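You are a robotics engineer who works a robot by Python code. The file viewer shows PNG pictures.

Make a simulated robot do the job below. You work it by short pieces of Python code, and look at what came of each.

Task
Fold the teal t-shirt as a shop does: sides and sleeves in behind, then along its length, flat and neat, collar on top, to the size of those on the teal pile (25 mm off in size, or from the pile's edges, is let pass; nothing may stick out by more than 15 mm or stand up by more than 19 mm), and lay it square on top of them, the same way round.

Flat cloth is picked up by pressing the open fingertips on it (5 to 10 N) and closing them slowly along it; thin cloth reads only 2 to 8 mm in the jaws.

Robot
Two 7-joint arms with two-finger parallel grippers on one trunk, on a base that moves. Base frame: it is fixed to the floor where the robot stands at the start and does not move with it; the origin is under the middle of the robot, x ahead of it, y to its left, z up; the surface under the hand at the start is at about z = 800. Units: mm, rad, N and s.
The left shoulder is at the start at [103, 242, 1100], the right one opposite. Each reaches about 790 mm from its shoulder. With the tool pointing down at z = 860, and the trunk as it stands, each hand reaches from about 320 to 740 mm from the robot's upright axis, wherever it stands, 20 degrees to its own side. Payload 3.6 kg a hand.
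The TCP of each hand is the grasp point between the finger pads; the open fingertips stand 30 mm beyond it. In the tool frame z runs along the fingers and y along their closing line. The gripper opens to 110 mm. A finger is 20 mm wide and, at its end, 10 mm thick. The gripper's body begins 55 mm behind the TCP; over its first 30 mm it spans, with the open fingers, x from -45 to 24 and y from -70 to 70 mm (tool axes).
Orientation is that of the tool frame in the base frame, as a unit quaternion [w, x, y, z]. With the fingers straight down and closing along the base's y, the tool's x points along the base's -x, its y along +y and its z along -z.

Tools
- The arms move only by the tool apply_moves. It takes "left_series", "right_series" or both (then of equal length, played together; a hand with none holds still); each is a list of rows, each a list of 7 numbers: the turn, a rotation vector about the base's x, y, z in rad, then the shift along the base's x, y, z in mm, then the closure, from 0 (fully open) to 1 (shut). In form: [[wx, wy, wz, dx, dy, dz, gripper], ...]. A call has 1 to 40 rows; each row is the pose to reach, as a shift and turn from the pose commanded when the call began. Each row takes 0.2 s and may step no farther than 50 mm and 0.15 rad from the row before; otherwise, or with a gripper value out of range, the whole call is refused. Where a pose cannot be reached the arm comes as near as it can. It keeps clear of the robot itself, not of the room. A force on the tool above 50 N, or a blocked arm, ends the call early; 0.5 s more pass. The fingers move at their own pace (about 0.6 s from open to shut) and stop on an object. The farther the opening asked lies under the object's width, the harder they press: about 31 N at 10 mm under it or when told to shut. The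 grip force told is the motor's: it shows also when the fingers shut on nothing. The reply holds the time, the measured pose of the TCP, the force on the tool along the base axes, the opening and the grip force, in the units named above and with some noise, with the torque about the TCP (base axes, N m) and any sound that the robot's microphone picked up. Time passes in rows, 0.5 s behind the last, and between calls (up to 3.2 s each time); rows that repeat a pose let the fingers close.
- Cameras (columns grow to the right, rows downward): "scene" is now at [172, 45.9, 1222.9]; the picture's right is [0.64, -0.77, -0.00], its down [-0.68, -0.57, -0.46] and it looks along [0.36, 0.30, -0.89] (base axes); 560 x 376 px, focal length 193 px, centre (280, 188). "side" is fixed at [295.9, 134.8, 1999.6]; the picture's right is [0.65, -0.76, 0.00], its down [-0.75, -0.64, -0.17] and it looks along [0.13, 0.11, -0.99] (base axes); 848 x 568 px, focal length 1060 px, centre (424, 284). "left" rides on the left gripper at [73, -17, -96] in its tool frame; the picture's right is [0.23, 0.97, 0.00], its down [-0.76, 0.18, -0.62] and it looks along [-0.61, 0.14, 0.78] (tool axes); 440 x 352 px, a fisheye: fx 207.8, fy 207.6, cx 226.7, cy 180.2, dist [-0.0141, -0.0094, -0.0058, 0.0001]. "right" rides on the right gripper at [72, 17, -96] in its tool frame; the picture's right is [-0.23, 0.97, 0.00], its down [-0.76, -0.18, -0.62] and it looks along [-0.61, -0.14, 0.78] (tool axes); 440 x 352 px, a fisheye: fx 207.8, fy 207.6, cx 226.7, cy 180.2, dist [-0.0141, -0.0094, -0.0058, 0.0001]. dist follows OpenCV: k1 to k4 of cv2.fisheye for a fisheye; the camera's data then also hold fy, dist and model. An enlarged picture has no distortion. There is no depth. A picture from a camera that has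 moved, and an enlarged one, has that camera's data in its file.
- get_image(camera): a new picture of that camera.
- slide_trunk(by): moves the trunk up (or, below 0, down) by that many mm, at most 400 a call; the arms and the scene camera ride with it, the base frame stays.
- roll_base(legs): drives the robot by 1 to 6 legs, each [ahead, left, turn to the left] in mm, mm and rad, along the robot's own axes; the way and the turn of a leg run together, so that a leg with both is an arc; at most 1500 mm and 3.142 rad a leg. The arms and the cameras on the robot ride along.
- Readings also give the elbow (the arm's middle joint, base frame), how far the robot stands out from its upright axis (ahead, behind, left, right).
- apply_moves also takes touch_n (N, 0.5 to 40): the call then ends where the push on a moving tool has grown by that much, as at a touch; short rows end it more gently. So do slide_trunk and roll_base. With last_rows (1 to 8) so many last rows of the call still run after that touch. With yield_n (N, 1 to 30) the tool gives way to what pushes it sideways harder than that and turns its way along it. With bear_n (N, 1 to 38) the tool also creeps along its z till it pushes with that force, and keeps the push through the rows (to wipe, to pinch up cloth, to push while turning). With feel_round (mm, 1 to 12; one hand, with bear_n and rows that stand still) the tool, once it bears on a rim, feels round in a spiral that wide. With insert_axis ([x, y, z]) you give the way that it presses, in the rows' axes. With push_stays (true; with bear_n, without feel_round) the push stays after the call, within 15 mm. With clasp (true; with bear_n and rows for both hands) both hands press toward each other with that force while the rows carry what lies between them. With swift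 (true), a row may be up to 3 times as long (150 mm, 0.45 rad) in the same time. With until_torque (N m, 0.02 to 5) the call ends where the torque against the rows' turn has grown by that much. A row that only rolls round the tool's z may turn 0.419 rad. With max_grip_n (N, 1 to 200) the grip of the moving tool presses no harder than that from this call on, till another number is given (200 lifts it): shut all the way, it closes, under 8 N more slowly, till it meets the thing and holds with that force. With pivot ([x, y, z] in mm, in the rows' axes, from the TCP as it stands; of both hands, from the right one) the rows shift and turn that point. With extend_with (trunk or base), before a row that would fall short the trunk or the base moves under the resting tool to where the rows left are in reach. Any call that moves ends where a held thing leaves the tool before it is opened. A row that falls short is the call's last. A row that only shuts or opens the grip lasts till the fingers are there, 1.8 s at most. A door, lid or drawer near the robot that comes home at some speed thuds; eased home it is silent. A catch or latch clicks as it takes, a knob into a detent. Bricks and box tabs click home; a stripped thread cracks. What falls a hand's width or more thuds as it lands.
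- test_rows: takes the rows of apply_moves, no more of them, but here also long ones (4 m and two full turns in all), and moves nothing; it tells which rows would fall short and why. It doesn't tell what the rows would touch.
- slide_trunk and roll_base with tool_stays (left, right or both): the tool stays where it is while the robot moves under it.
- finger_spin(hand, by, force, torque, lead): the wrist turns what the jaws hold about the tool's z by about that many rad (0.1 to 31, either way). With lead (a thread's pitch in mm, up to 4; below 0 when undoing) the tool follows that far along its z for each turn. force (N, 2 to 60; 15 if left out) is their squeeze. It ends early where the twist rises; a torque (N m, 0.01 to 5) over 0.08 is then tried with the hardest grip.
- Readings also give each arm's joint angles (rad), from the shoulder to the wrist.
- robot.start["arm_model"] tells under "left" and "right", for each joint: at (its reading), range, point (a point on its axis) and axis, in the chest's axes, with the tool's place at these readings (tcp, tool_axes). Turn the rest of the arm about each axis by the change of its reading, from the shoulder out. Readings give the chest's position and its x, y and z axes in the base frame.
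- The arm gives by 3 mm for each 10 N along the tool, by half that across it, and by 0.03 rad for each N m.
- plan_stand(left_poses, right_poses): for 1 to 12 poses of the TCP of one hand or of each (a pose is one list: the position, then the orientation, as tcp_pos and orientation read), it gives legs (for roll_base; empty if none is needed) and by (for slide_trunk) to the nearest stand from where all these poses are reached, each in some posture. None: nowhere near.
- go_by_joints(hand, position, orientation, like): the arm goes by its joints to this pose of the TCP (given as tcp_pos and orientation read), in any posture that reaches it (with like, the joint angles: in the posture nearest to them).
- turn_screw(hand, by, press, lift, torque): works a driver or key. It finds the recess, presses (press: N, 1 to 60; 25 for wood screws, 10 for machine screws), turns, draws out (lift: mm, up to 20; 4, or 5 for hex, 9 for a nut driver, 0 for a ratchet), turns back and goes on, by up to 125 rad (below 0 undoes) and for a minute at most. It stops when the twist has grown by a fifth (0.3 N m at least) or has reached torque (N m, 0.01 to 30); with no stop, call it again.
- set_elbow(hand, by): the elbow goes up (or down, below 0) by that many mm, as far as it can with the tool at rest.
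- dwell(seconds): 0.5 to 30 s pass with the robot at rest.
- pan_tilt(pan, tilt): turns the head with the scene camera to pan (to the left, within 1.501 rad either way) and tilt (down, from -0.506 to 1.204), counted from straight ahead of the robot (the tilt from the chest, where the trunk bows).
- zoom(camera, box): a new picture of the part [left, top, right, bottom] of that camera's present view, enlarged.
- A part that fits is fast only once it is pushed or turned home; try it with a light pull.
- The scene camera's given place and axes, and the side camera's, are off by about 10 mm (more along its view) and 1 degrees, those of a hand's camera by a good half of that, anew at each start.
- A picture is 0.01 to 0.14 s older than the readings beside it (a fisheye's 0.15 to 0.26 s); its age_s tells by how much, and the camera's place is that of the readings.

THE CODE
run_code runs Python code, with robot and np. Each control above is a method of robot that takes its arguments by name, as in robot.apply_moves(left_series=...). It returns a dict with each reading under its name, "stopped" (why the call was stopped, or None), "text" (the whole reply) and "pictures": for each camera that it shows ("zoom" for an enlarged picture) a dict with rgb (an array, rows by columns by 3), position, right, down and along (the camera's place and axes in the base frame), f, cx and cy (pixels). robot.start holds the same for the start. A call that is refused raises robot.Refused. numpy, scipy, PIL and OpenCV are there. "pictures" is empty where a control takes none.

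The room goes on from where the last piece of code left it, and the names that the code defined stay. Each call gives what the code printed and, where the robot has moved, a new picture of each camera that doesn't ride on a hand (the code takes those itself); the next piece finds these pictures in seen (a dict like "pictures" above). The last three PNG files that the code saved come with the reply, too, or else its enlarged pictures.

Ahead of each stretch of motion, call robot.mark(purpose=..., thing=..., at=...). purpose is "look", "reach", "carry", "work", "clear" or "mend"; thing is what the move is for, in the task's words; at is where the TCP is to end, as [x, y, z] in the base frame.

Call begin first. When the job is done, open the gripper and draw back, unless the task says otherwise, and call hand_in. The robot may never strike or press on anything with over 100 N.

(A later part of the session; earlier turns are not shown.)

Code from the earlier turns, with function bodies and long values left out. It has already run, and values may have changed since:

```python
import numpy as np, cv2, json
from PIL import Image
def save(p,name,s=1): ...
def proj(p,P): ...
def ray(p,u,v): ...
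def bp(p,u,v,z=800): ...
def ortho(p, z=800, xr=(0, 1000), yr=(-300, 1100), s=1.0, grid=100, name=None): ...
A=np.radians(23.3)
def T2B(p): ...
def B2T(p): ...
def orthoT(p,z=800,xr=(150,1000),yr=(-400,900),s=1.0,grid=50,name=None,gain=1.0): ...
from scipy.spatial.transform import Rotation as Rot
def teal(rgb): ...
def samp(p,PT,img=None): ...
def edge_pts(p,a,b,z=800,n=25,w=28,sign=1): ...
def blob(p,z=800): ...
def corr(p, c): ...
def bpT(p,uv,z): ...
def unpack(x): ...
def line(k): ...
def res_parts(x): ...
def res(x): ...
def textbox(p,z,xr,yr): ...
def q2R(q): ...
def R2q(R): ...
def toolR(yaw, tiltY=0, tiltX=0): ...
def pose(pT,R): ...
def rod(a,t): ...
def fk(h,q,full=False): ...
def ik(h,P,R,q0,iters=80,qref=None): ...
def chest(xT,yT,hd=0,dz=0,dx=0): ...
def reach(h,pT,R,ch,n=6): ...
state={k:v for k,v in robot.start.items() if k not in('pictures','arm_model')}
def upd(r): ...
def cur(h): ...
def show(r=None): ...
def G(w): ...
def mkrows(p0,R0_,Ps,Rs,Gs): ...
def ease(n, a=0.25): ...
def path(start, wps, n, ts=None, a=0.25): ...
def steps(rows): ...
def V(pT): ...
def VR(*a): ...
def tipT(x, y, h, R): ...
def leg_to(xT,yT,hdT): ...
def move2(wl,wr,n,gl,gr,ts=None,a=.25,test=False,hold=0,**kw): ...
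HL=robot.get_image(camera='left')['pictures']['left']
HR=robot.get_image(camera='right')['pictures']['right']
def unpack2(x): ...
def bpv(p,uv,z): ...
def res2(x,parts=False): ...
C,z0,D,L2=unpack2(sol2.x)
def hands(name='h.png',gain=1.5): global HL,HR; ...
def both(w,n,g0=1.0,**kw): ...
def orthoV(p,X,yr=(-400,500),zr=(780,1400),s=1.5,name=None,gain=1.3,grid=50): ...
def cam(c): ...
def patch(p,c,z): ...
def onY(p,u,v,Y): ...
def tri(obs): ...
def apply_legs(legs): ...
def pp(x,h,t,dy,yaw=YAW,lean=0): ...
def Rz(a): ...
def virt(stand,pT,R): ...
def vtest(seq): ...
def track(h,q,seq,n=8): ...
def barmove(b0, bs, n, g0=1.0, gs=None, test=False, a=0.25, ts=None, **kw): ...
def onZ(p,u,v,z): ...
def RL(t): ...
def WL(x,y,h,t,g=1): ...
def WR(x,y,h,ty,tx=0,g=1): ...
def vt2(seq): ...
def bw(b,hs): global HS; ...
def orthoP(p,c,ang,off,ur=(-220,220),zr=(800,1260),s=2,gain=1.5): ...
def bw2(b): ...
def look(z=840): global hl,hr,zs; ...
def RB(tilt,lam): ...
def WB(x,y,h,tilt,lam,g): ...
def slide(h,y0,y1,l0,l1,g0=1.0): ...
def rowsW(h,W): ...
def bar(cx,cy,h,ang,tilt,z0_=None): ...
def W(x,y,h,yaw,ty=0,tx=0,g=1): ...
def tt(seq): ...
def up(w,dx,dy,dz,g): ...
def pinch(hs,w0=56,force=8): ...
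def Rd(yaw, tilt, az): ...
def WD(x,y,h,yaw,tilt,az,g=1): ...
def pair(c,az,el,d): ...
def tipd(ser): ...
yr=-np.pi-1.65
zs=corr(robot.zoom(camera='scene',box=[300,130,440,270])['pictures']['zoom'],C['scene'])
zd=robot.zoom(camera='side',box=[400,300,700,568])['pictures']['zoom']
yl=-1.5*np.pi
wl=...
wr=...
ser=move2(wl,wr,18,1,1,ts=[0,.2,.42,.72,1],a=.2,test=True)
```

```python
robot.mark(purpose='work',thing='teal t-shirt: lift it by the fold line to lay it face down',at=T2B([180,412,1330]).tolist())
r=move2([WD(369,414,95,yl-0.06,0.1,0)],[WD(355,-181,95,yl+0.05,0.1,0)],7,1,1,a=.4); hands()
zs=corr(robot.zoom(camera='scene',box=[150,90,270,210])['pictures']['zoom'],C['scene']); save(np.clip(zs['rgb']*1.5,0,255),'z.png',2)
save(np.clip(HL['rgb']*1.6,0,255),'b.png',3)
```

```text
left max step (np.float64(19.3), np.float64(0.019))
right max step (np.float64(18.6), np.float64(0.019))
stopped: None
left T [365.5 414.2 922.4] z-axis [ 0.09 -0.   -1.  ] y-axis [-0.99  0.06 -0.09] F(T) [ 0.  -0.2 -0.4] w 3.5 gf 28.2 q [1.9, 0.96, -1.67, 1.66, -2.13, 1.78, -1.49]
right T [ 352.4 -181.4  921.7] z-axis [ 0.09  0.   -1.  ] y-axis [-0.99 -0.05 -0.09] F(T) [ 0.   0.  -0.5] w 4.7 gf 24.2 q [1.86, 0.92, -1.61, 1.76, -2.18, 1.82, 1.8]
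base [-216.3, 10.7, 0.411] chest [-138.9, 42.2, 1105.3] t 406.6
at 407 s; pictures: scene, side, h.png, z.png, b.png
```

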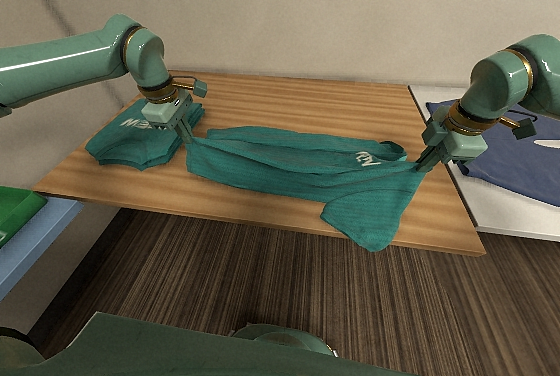

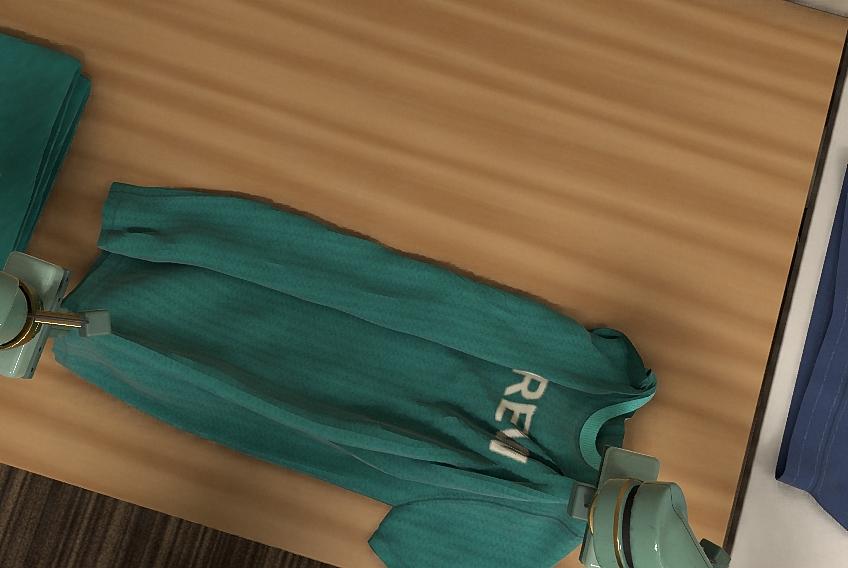

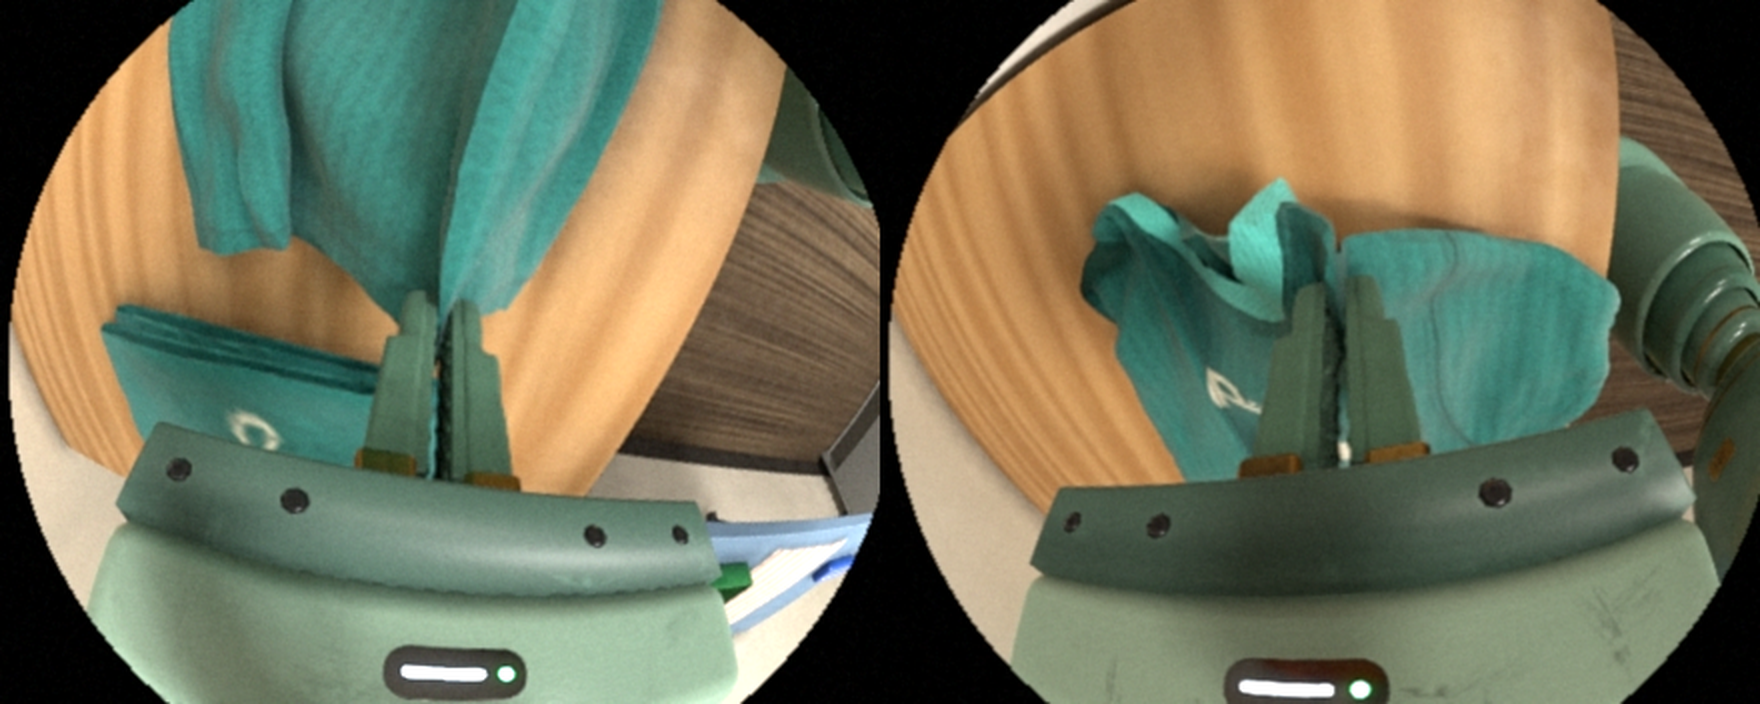

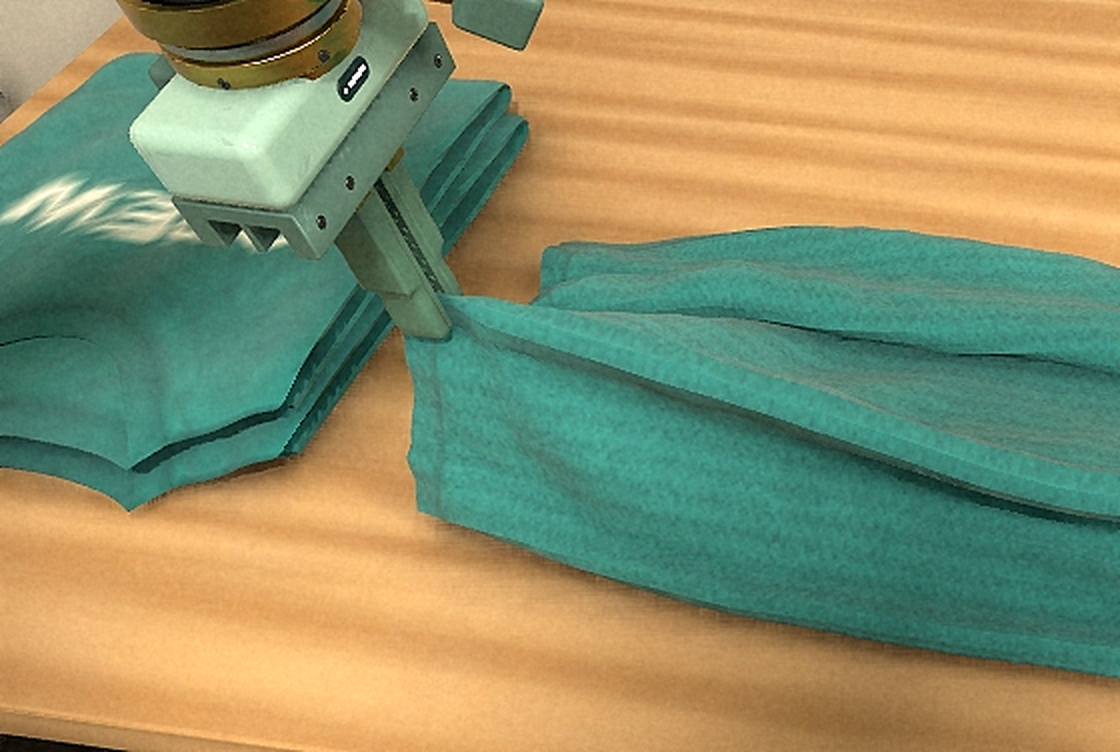

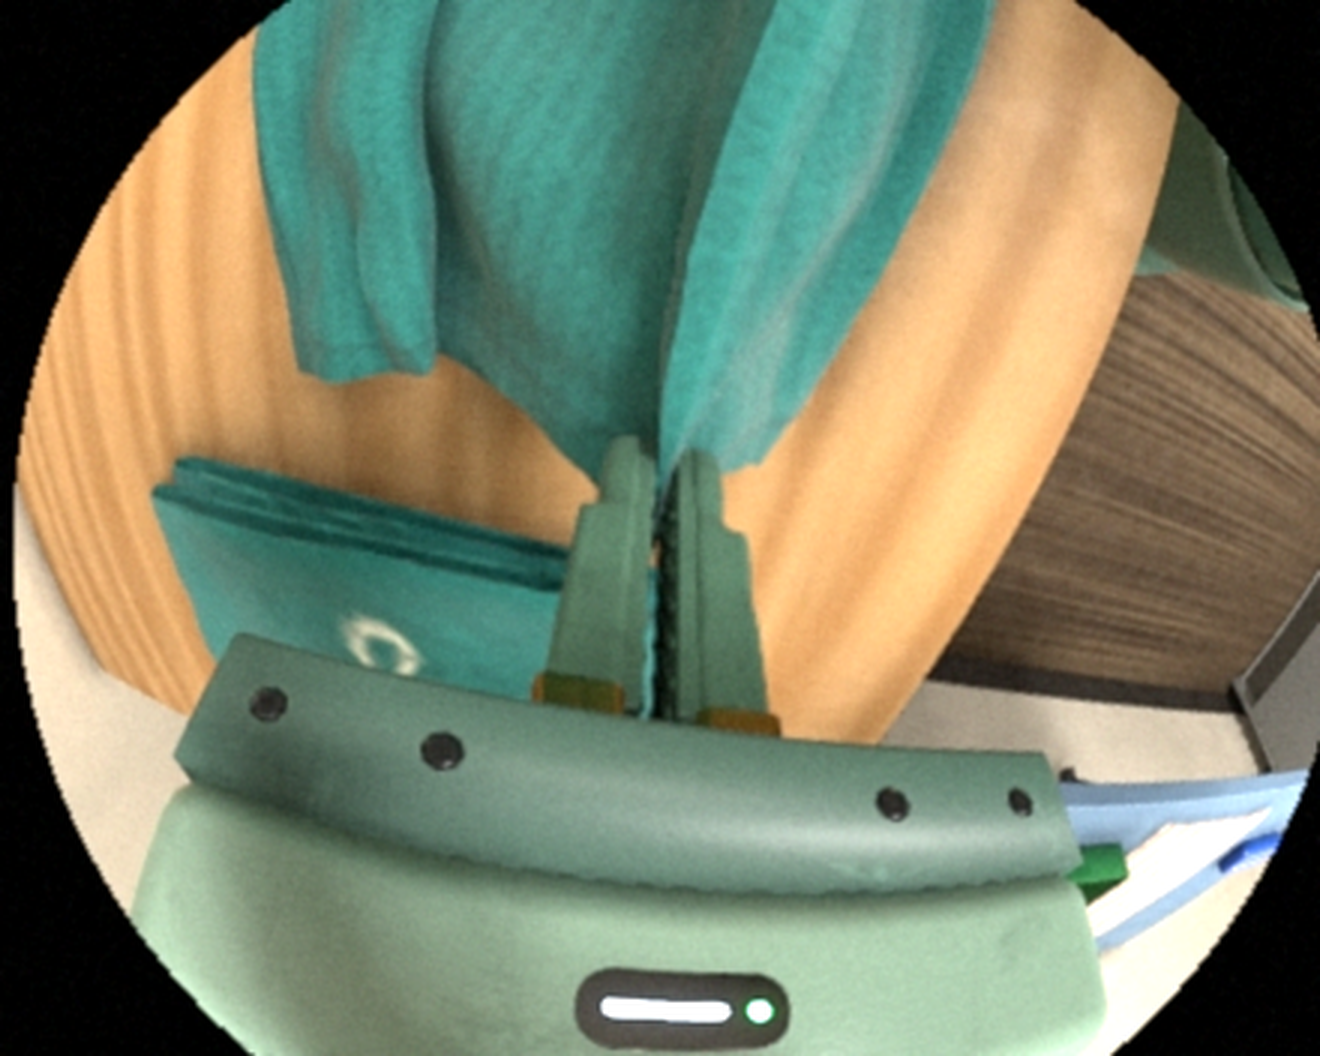

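```python
wl=[WD(350,417,300,yl,0.35,0),WD(230,420,530,yl,0.7,0)]; wr=[WD(345,-187,300,yl,0.35,0),WD(230,-192,530,yl,0.7,0)]
ser=move2(wl,wr,16,1,1,test=True)
if 'every row' in robot.test_rows(**ser)['text']:
    r=robot.apply_moves(**ser); show(r); hands()
    sc=cam('scene'); save(np.clip(sc['rgb']*1.4,0,255),'b.png',2.5)
```

```text
left max step (np.float64(37.1), np.float64(0.048))
right max step (np.float64(37.1), np.float64(0.048))
every row is in reach
stopped: None
left T [ 211.5  419.8 1353. ] z-axis [ 0.65  0.   -0.76] y-axis [-0.76 -0.01 -0.65] F(T) [-0.2 -0.8 -0.4] w 3.5 gf 28.1 q [2.93, 0.99, -1.55, 1.68, -2.24, 2.47, -1.78]
right T [ 210.9 -191.7 1354. ] z-axis [ 0.65 -0.   -0.76] y-axis [-0.76 -0.   -0.65] F(T) [-0.5 -0.3 -1. ] w 4.7 gf 24.0 q [2.89, 0.91, -1.49, 1.71, -2.24, 2.48, 1.46]
base [-216.3, 10.7, 0.411] chest [-139.0, 42.1, 1106.2] t 410.6
at 411 s; pictures: scene, side, h.png, b.png
```

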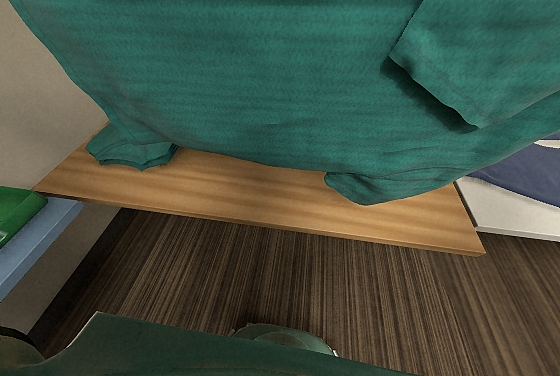

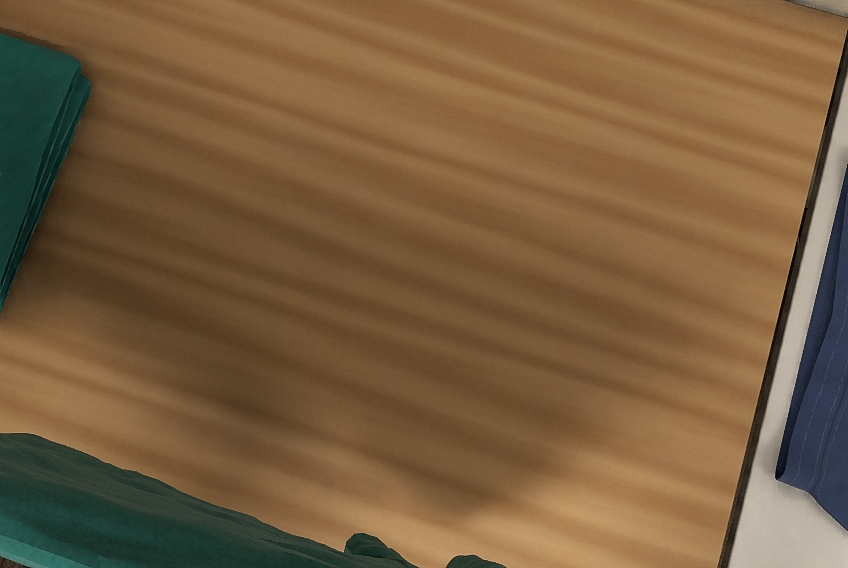

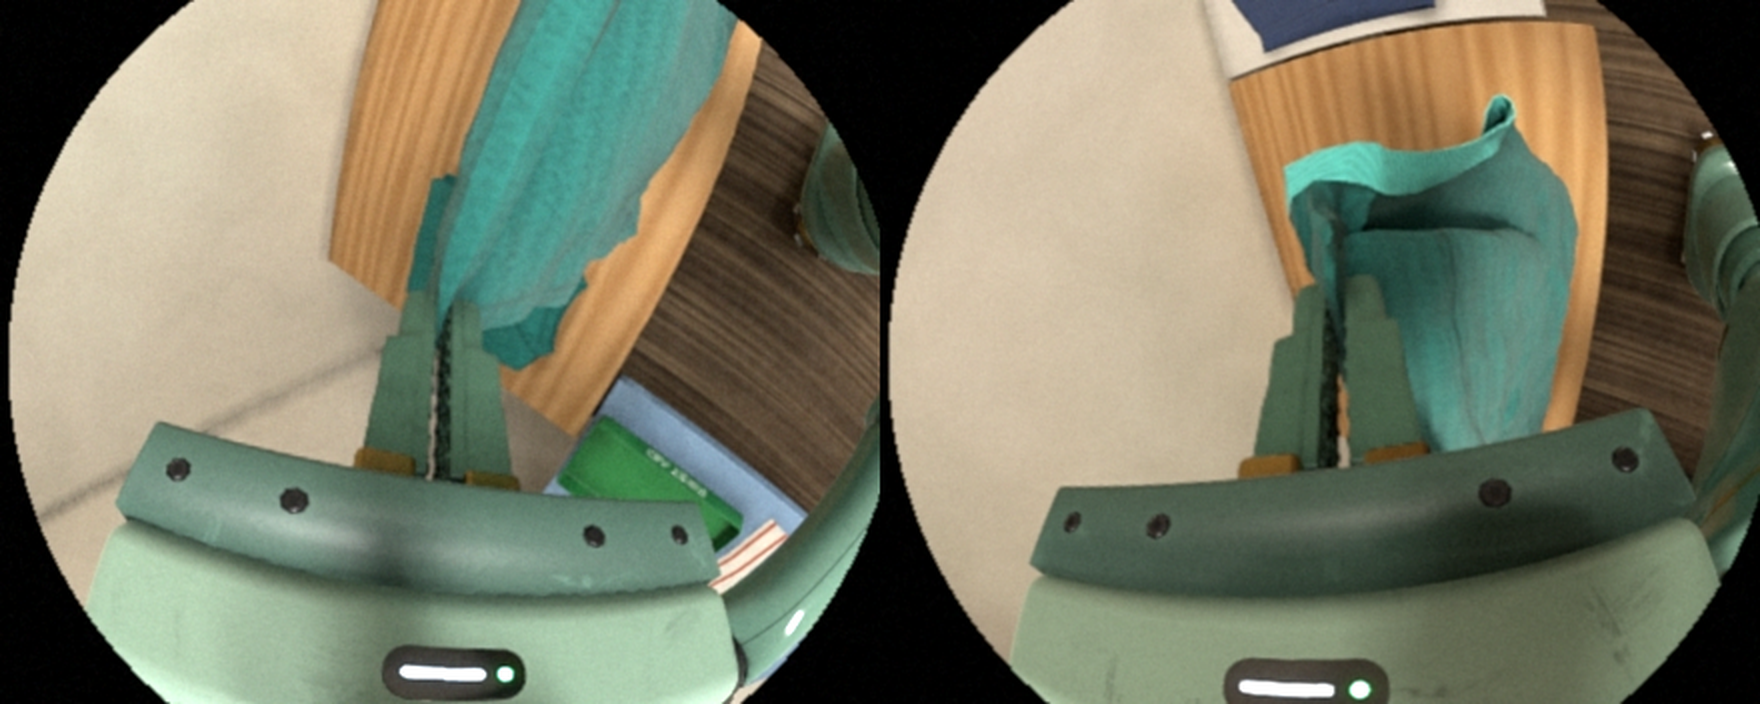

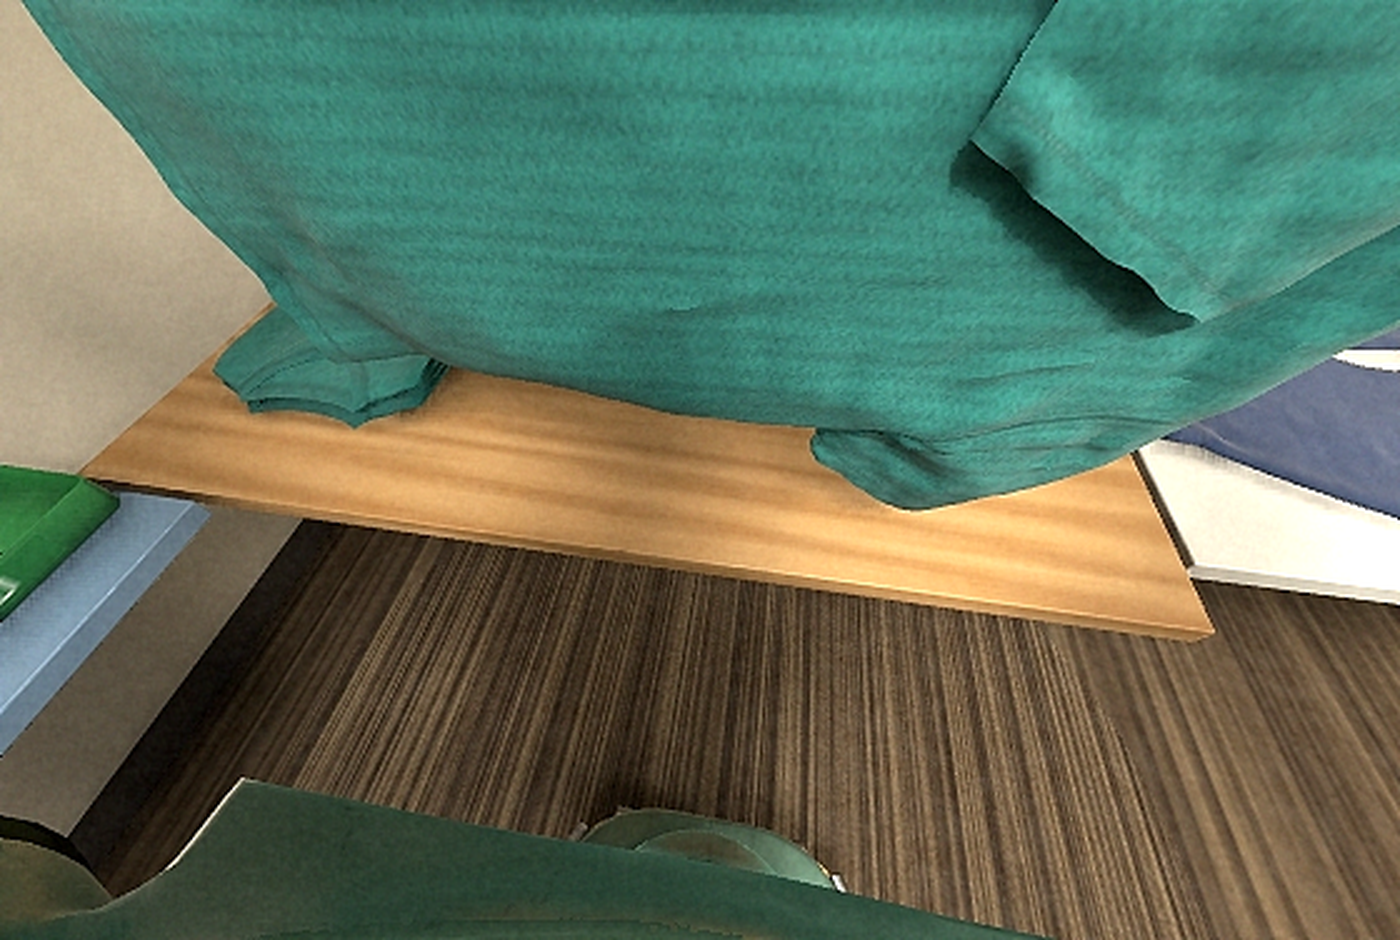

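```python
st=(0,108,0)
for X,ti in((700,0.3),(715,0.35),(715,0.45),(730,0.5)):
    print(X,ti); tt([(st,WD(500,425,250,yl,0.5,0),WD(500,-207,250,yl,0.5,0)),(st,WD(X,425,12,yl,ti,0),WD(X,-207,12,yl,ti,0))])
def plan(lp,rp):
    f=lambda w:[*map(float,T2B(w[0])),*map(float,np.roll(Rot.from_matrix(w[1]).as_quat(),1))]
    r=robot.plan_stand(left_poses=[f(w) for w in lp],right_poses=[f(w) for w in rp]); return r['text']
print('step5')
for st in ((0,-100,-0.5),(0,-60,-0.6),(0,-130,-0.4)):
  for ll,lr in((0,0),(0.3,0.3)):
    print(st,ll); tt([(st,WD(600,-100,200,-np.pi/2,0.3,0),WD(400,-250,200,-np.pi/2,0.3,0)),(st,WD(700,-170,2,-np.pi/2,ll,-np.pi/2),WD(497,-170,2,-np.pi/2,lr,np.pi/2))])
```

```text
700 0.3
every row is in reach
--
715 0.35
every row is in reach
--
715 0.45
every row is in reach
--
730 0.5
every row is in reach
--
step5
(0, -100, -0.5) 0
left hand would fall short: row 1, 2 (row 1: joint 1, 7 at its end (1 is at the shoulder); short by 126.0 mm and 1.012 rad; another posture of the arm reaches the last pose; with extend_with the robot looks for a place from which the rows are in reach)
right hand would fall short: row 1, 2 (row 1: joint 6, 7 at its end (1 is at the shoulder); short by 260.0 mm and 1.484 rad; another posture of the arm reaches the last pose; with extend_with the robot looks for a place from which the rows are in reach)
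--
(0, -100, -0.5) 0.3
left hand would fall short: row 1, 2 (row 1: joint 1, 7 at its end (1 is at the shoulder); short by 126.0 mm and 1.012 rad; another posture of the arm reaches the last pose; with extend_with the robot looks for a place from which the rows are in reach)
right hand would fall short: row 1, 2 (row 1: joint 6, 7 at its end (1 is at the shoulder); short by 260.0 mm and 1.484 rad; another posture of the arm reaches the last pose; with extend_with the robot looks for a place from which the rows are in reach)
--
(0, -60, -0.6) 0
left hand would fall short: row 1, 2 (row 1: joint 1, 7 at its end (1 is at the shoulder); short by 123.0 mm and 0.96 rad; another posture of the arm reaches the last pose; with extend_with the robot looks for a place from which the rows are in reach)
right hand would fall short: row 1, 2 (row 1: joint 6, 7 at its end (1 is at the shoulder); short by 255.0 mm and 1.396 rad; the last pose is in reach with the trunk moved by -100.0 mm; with extend_with the robot looks for a place from which the rows are in reach)
--
(0, -60, -0.6) 0.3
left hand would fall short: row 1, 2 (row 1: joint 1, 7 at its end (1 is at the shoulder); short by 123.0 mm and 0.96 rad; another posture of the arm reaches the last pose; with extend_with the robot looks for a place from which the rows are in reach)
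right hand would fall short: row 1, 2 (row 1: joint 6, 7 at its end (1 is at the shoulder); short by 255.0 mm and 1.396 rad; another posture of the arm reaches the last pose; with extend_with the robot looks for a place from which the rows are in reach)
--
(0, -130, -0.4) 0
left hand would fall short: row 1, 2 (row 1: joint 1, 7 at its end (1 is at the shoulder); short by 135.0 mm and 1.065 rad; another posture of the arm reaches the last pose; with extend_with the robot looks for a place from which the rows are in reach)
right hand would fall short: row 1, 2 (row 1: joint 6, 7 at its end (1 is at the shoulder); short by 260.0 mm and 1.553 rad; another posture of the arm reaches the last pose; with extend_with the robot looks for a place from which the rows are in reach)
--
(0, -130, -0.4) 0.3
left hand would fall short: row 1, 2 (row 1: joint 1, 7 at its end (1 is at the shoulder); short by 135.0 mm and 1.065 rad; another posture of the arm reaches the last pose; with extend_with the robot looks for a place from which the rows are in reach)
right hand would fall short: row 1, 2 (row 1: joint 6, 7 at its end (1 is at the shoulder); short by 260.0 mm and 1.553 rad; another posture of the arm reaches the last pose; with extend_with the robot looks for a place from which the rows are in reach)
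--
at 413 s; pictures: scene, side
```

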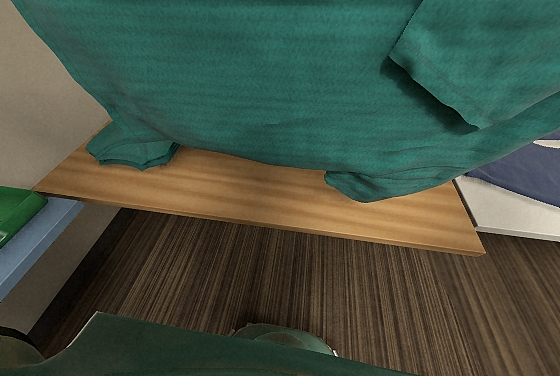

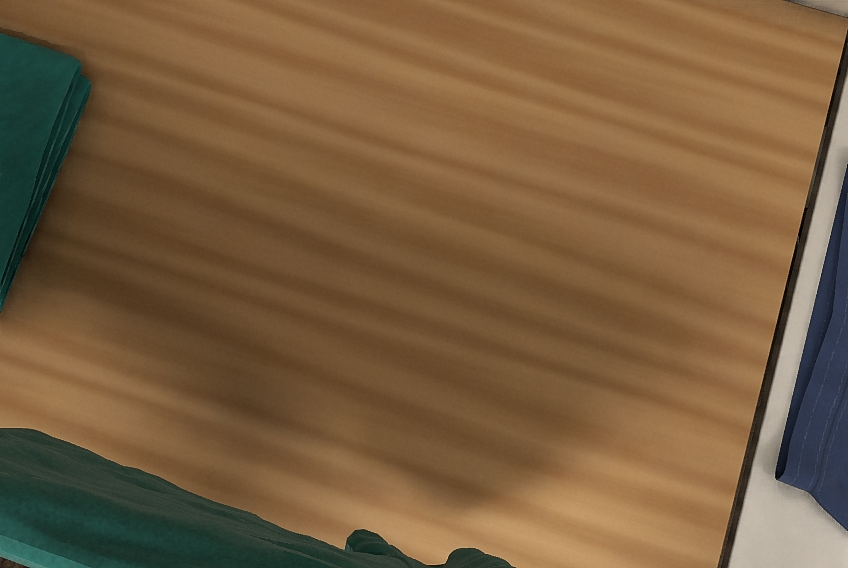

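```python
for st in ((0,-100,-0.5),(0,-60,-0.6),(0,-130,-0.4)):
  for ll,lr in((0,0),(0.3,0.3)):
    print(st,ll); tt([(st,WD(600,-50,200,yl,0.3,0),WD(450,-280,200,yl,0.3,0)),(st,WD(700,-170,2,yl,ll,-np.pi/2),WD(497,-170,2,yl,lr,np.pi/2))])
print('step4')
for st in ((0,480,-0.45),(0,440,-0.35),(0,420,-0.2)):
    print(st); tt([(st,WD(600,500,200,yl,0.3,0),WD(450,280,200,yl,0.3,0)),(st,WD(700,425,2,yl,0,0),WD(497,425,2,yl,0,0))])
```

```text
(0, -100, -0.5) 0
every row is in reach
--
(0, -100, -0.5) 0.3
every row is in reach
--
(0, -60, -0.6) 0
right hand would fall short: row 2 (row 2: joint 2 at its end (1 is at the shoulder); short by 14.0 mm and 0.017 rad; the last pose is in reach with the trunk moved by -100.0 mm; with extend_with the robot looks for a place from which the rows are in reach)
--
(0, -60, -0.6) 0.3
every row is in reach
--
(0, -130, -0.4) 0
every row is in reach
--
(0, -130, -0.4) 0.3
every row is in reach
--
step4
(0, 480, -0.45)
every row is in reach
--
(0, 440, -0.35)
every row is in reach
--
(0, 420, -0.2)
every row is in reach
--
at 413 s; pictures: scene, side
```

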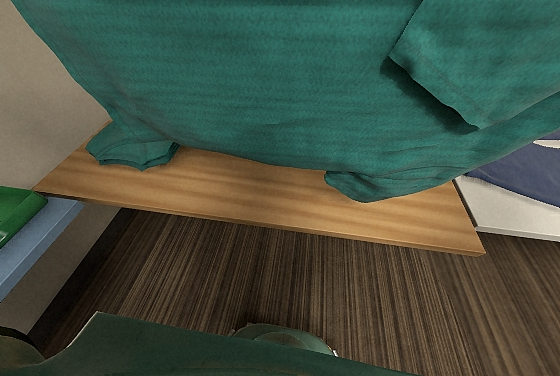

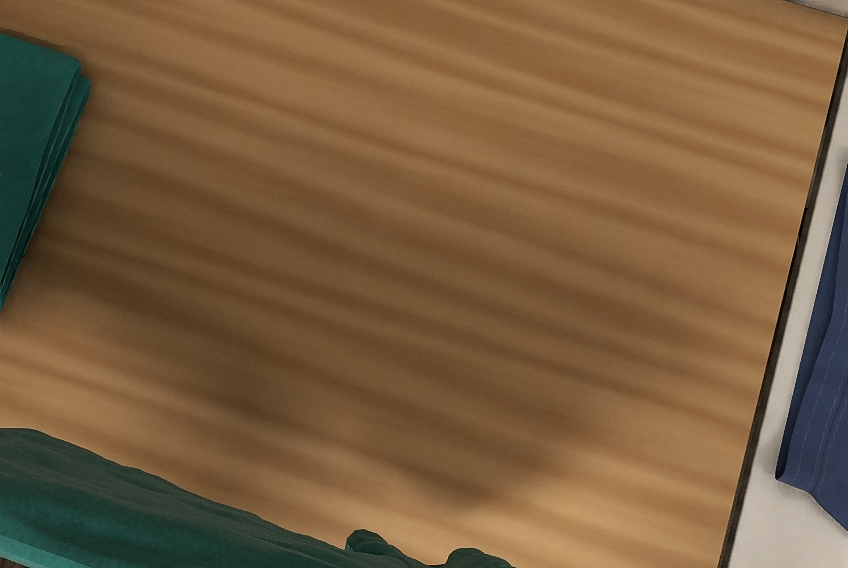

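```python
YLh,YRh=426,-203
robot.mark(purpose='work',thing='teal t-shirt: lay it face down with its first side and sleeve folded in',at=T2B([705,YRh,842]).tolist())
wl1=[WD(160,YLh-3,505,yl,0.7,0),WD(147,YLh,305,yl,0.33,0)]; wr1=[WD(160,YRh+4,505,yl,0.7,0),WD(147,YRh,305,yl,0.33,0)]
ser=move2(wl1,wr1,14,1,1,ts=[0,.33,1],test=True)
if 'every row' in robot.test_rows(**ser)['text']:
    r=robot.apply_moves(**ser); show(r); hands()
    sc=cam('scene'); save(np.clip(sc['rgb']*1.4,0,255),'b.png',2.5)
```

```text
left max step (np.float64(31.6), np.float64(0.048))
right max step (np.float64(31.5), np.float64(0.048))
every row is in reach
stopped: None
left T [ 136.3  426.2 1134.5] z-axis [ 0.32 -0.   -0.95] y-axis [-0.95  0.   -0.32] F(T) [-0.  -2.4 -0.5] w 3.5 gf 27.7 q [2.53, 1.42, -1.38, 2.35, -2.07, 2.49, -1.53]
right T [ 135.8 -202.7 1133.5] z-axis [ 0.33  0.   -0.94] y-axis [-0.94  0.   -0.33] F(T) [-0.1  1.7 -0.8] w 4.7 gf 24.0 q [2.44, 1.31, -1.27, 2.4, -2.0, 2.44, 1.83]
base [-216.3, 10.7, 0.411] chest [-139.3, 42.3, 1105.4] t 416.0
at 417 s; pictures: scene, side, h.png, b.png
```

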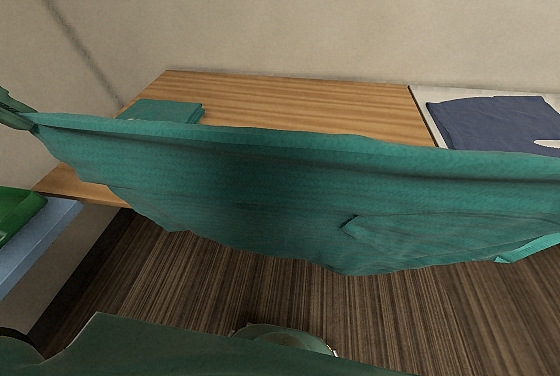

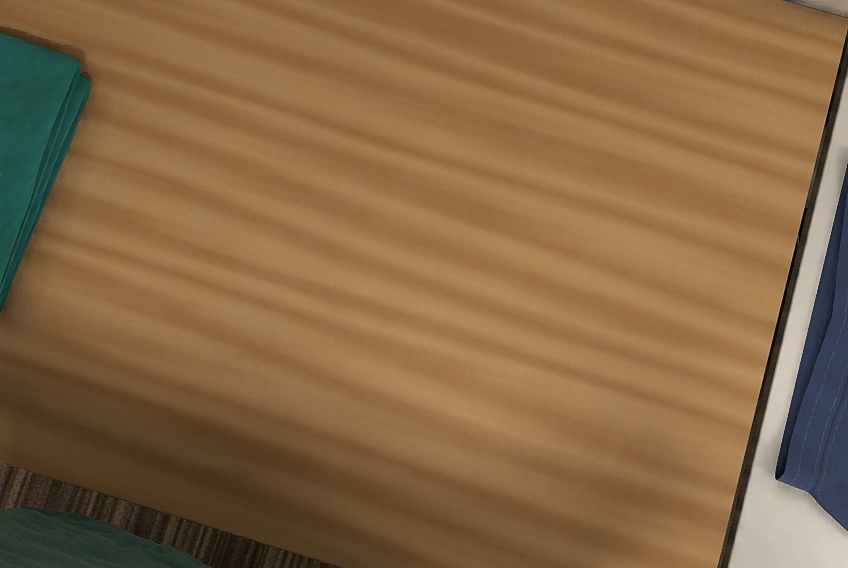

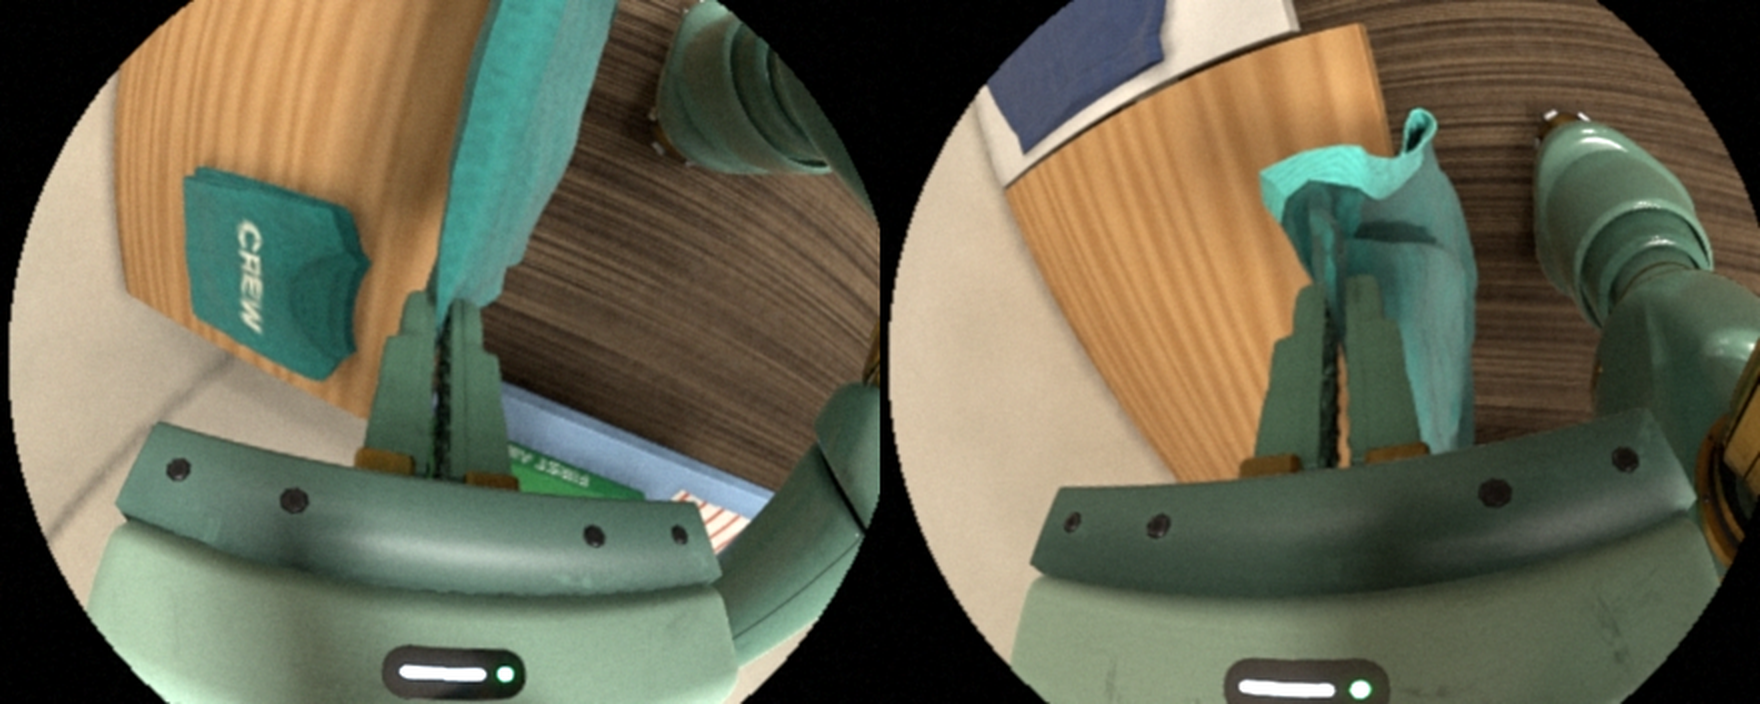

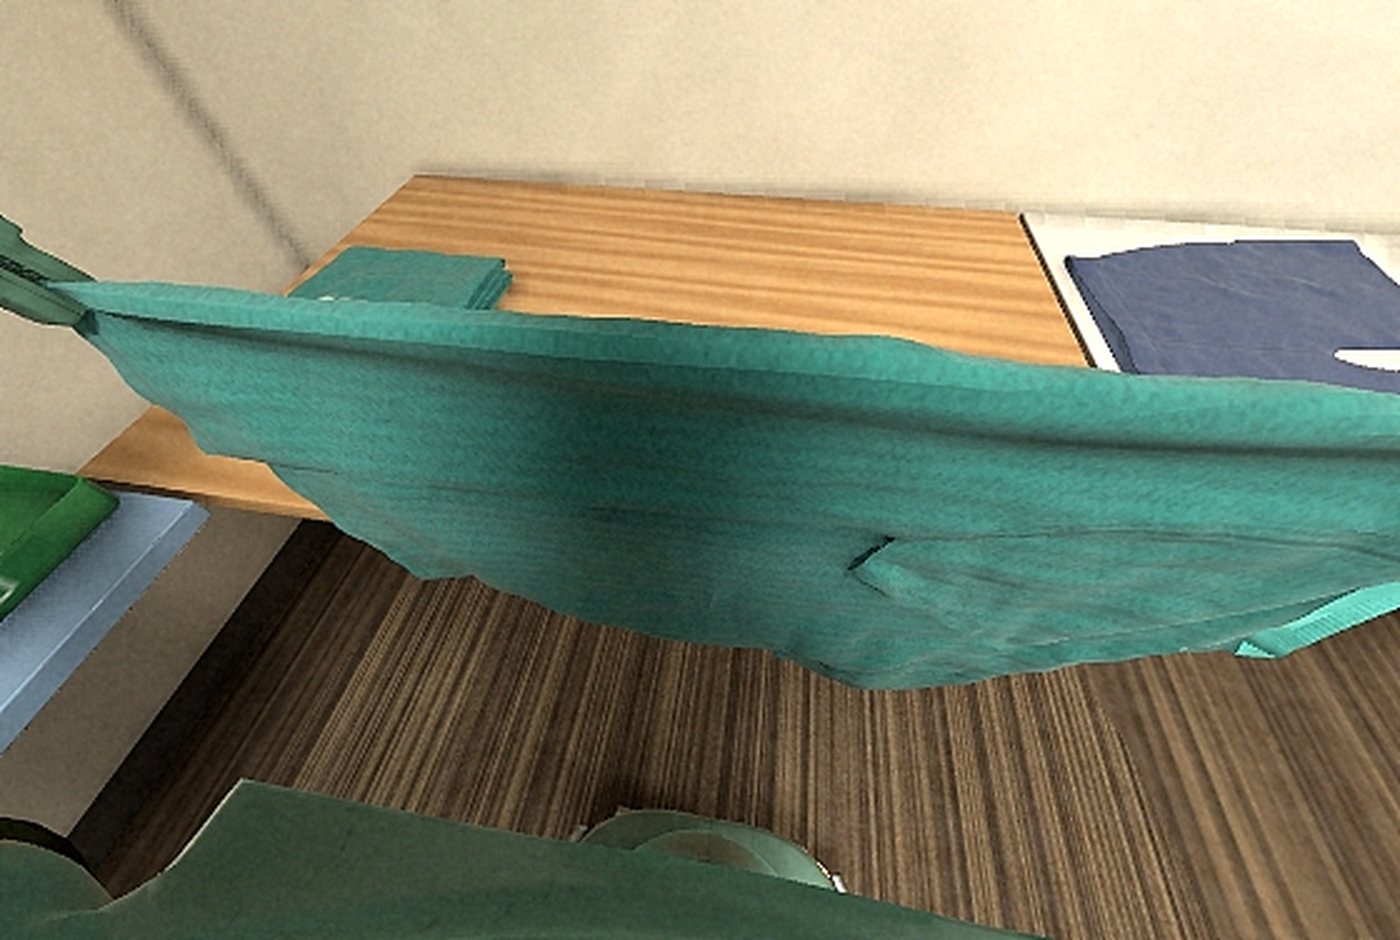

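```python
f=lambda L:([WD(x,YLh,h,yl,t,0) for x,h,t in L],[WD(x,YRh+2,h,yl,t,0) for x,h,t in L])
wl,wr=f([(185,240,0.3),(300,195,0.3)])
ser=move2(wl,wr,10,1,1,test=True)
assert 'every row' in robot.test_rows(**ser)['text']
r=robot.apply_moves(**ser); show(r)
r=robot.roll_base(legs=[leg_to(0,100,0)]); show(r)
x,y,hd=state['robot x, y, heading']; print(B2T([x,y,0]),hd-A)
wl,wr=f([(600,103,0.33),(678,35,0.35),(715,13,0.35)])
ser=move2(wl,wr,16,1,1,test=True)
if 'every row' in robot.test_rows(**ser)['text']:
    r=robot.apply_moves(**ser); show(r)
hands()
sc=cam('scene'); save(np.clip(sc['rgb']*1.4,0,255),'b.png',2.5)
sd=cam('side'); orthoT(sd,805,(150,800),(-320,500),1.6,50,'o.png',1.5);
```

```text
left max step (np.float64(26.1), np.float64(0.009))
right max step (np.float64(26.0), np.float64(0.011))
every row is in reach
stopped: None
left T [ 291.8  425.7 1024.9] z-axis [ 0.3   0.01 -0.95] y-axis [-0.95  0.   -0.3 ] F(T) [-0.2 -1.8 -0.7] w 3.5 gf 27.9 q [2.1, 1.23, -1.55, 2.08, -2.2, 1.93, -1.36]
right T [ 292.1 -201.6 1024.9] z-axis [ 0.3  -0.   -0.96] y-axis [-0.96  0.   -0.3 ] F(T) [-0.3  1.  -1. ] w 4.7 gf 24.2 q [2.06, 1.15, -1.5, 2.11, -2.22, 1.96, 1.89]
base [-216.3, 10.7, 0.411] chest [-138.9, 42.4, 1105.6] t 419.0
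stopped: None
left T [ 484.3  429.8 1024.8] z-axis [ 0.3   0.01 -0.95] y-axis [-0.95  0.   -0.3 ] F(T) [ 0.2 -1.6 -0.3] w 3.5 gf 28.7 q [2.1, 1.23, -1.55, 2.08, -2.2, 1.93, -1.35]
right T [ 483.7 -197.5 1025.4] z-axis [ 0.3  -0.   -0.95] y-axis [-0.95  0.01 -0.3 ] F(T) [-0.1  1.2 -0.9] w 4.7 gf 23.5 q [2.06, 1.15, -1.5, 2.11, -2.22, 1.96, 1.89]
base [-42.6, 90.6, 0.411] chest [35.5, 122.3, 1105.5] t 422.3
[ -3.28939331 100.06148056   0.        ] 0.004338284285321181
left max step (np.float64(22.0), np.float64(0.004))
right max step (np.float64(22.0), np.float64(0.004))
every row is in reach
stopped: None
left T [704.5 425.8 841.8] z-axis [ 0.35 -0.01 -0.94] y-axis [-0.94  0.   -0.35] F(T) [-0.3 -0.7 -0.1] w 3.5 gf 27.9 q [1.64, 0.65, -1.55, 1.02, -2.15, 1.31, -1.52]
right T [ 704.1 -200.2  841.8] z-axis [ 0.34  0.   -0.94] y-axis [-0.94 -0.   -0.34] F(T) [-0.7  0.1  0.2] w 4.7 gf 24.3 q [1.62, 0.62, -1.49, 1.06, -2.24, 1.36, 1.67]
base [-42.6, 90.6, 0.411] chest [35.5, 122.4, 1105.5] t 426.0
at 426 s; pictures: scene, side, h.png, b.png, o.png
```

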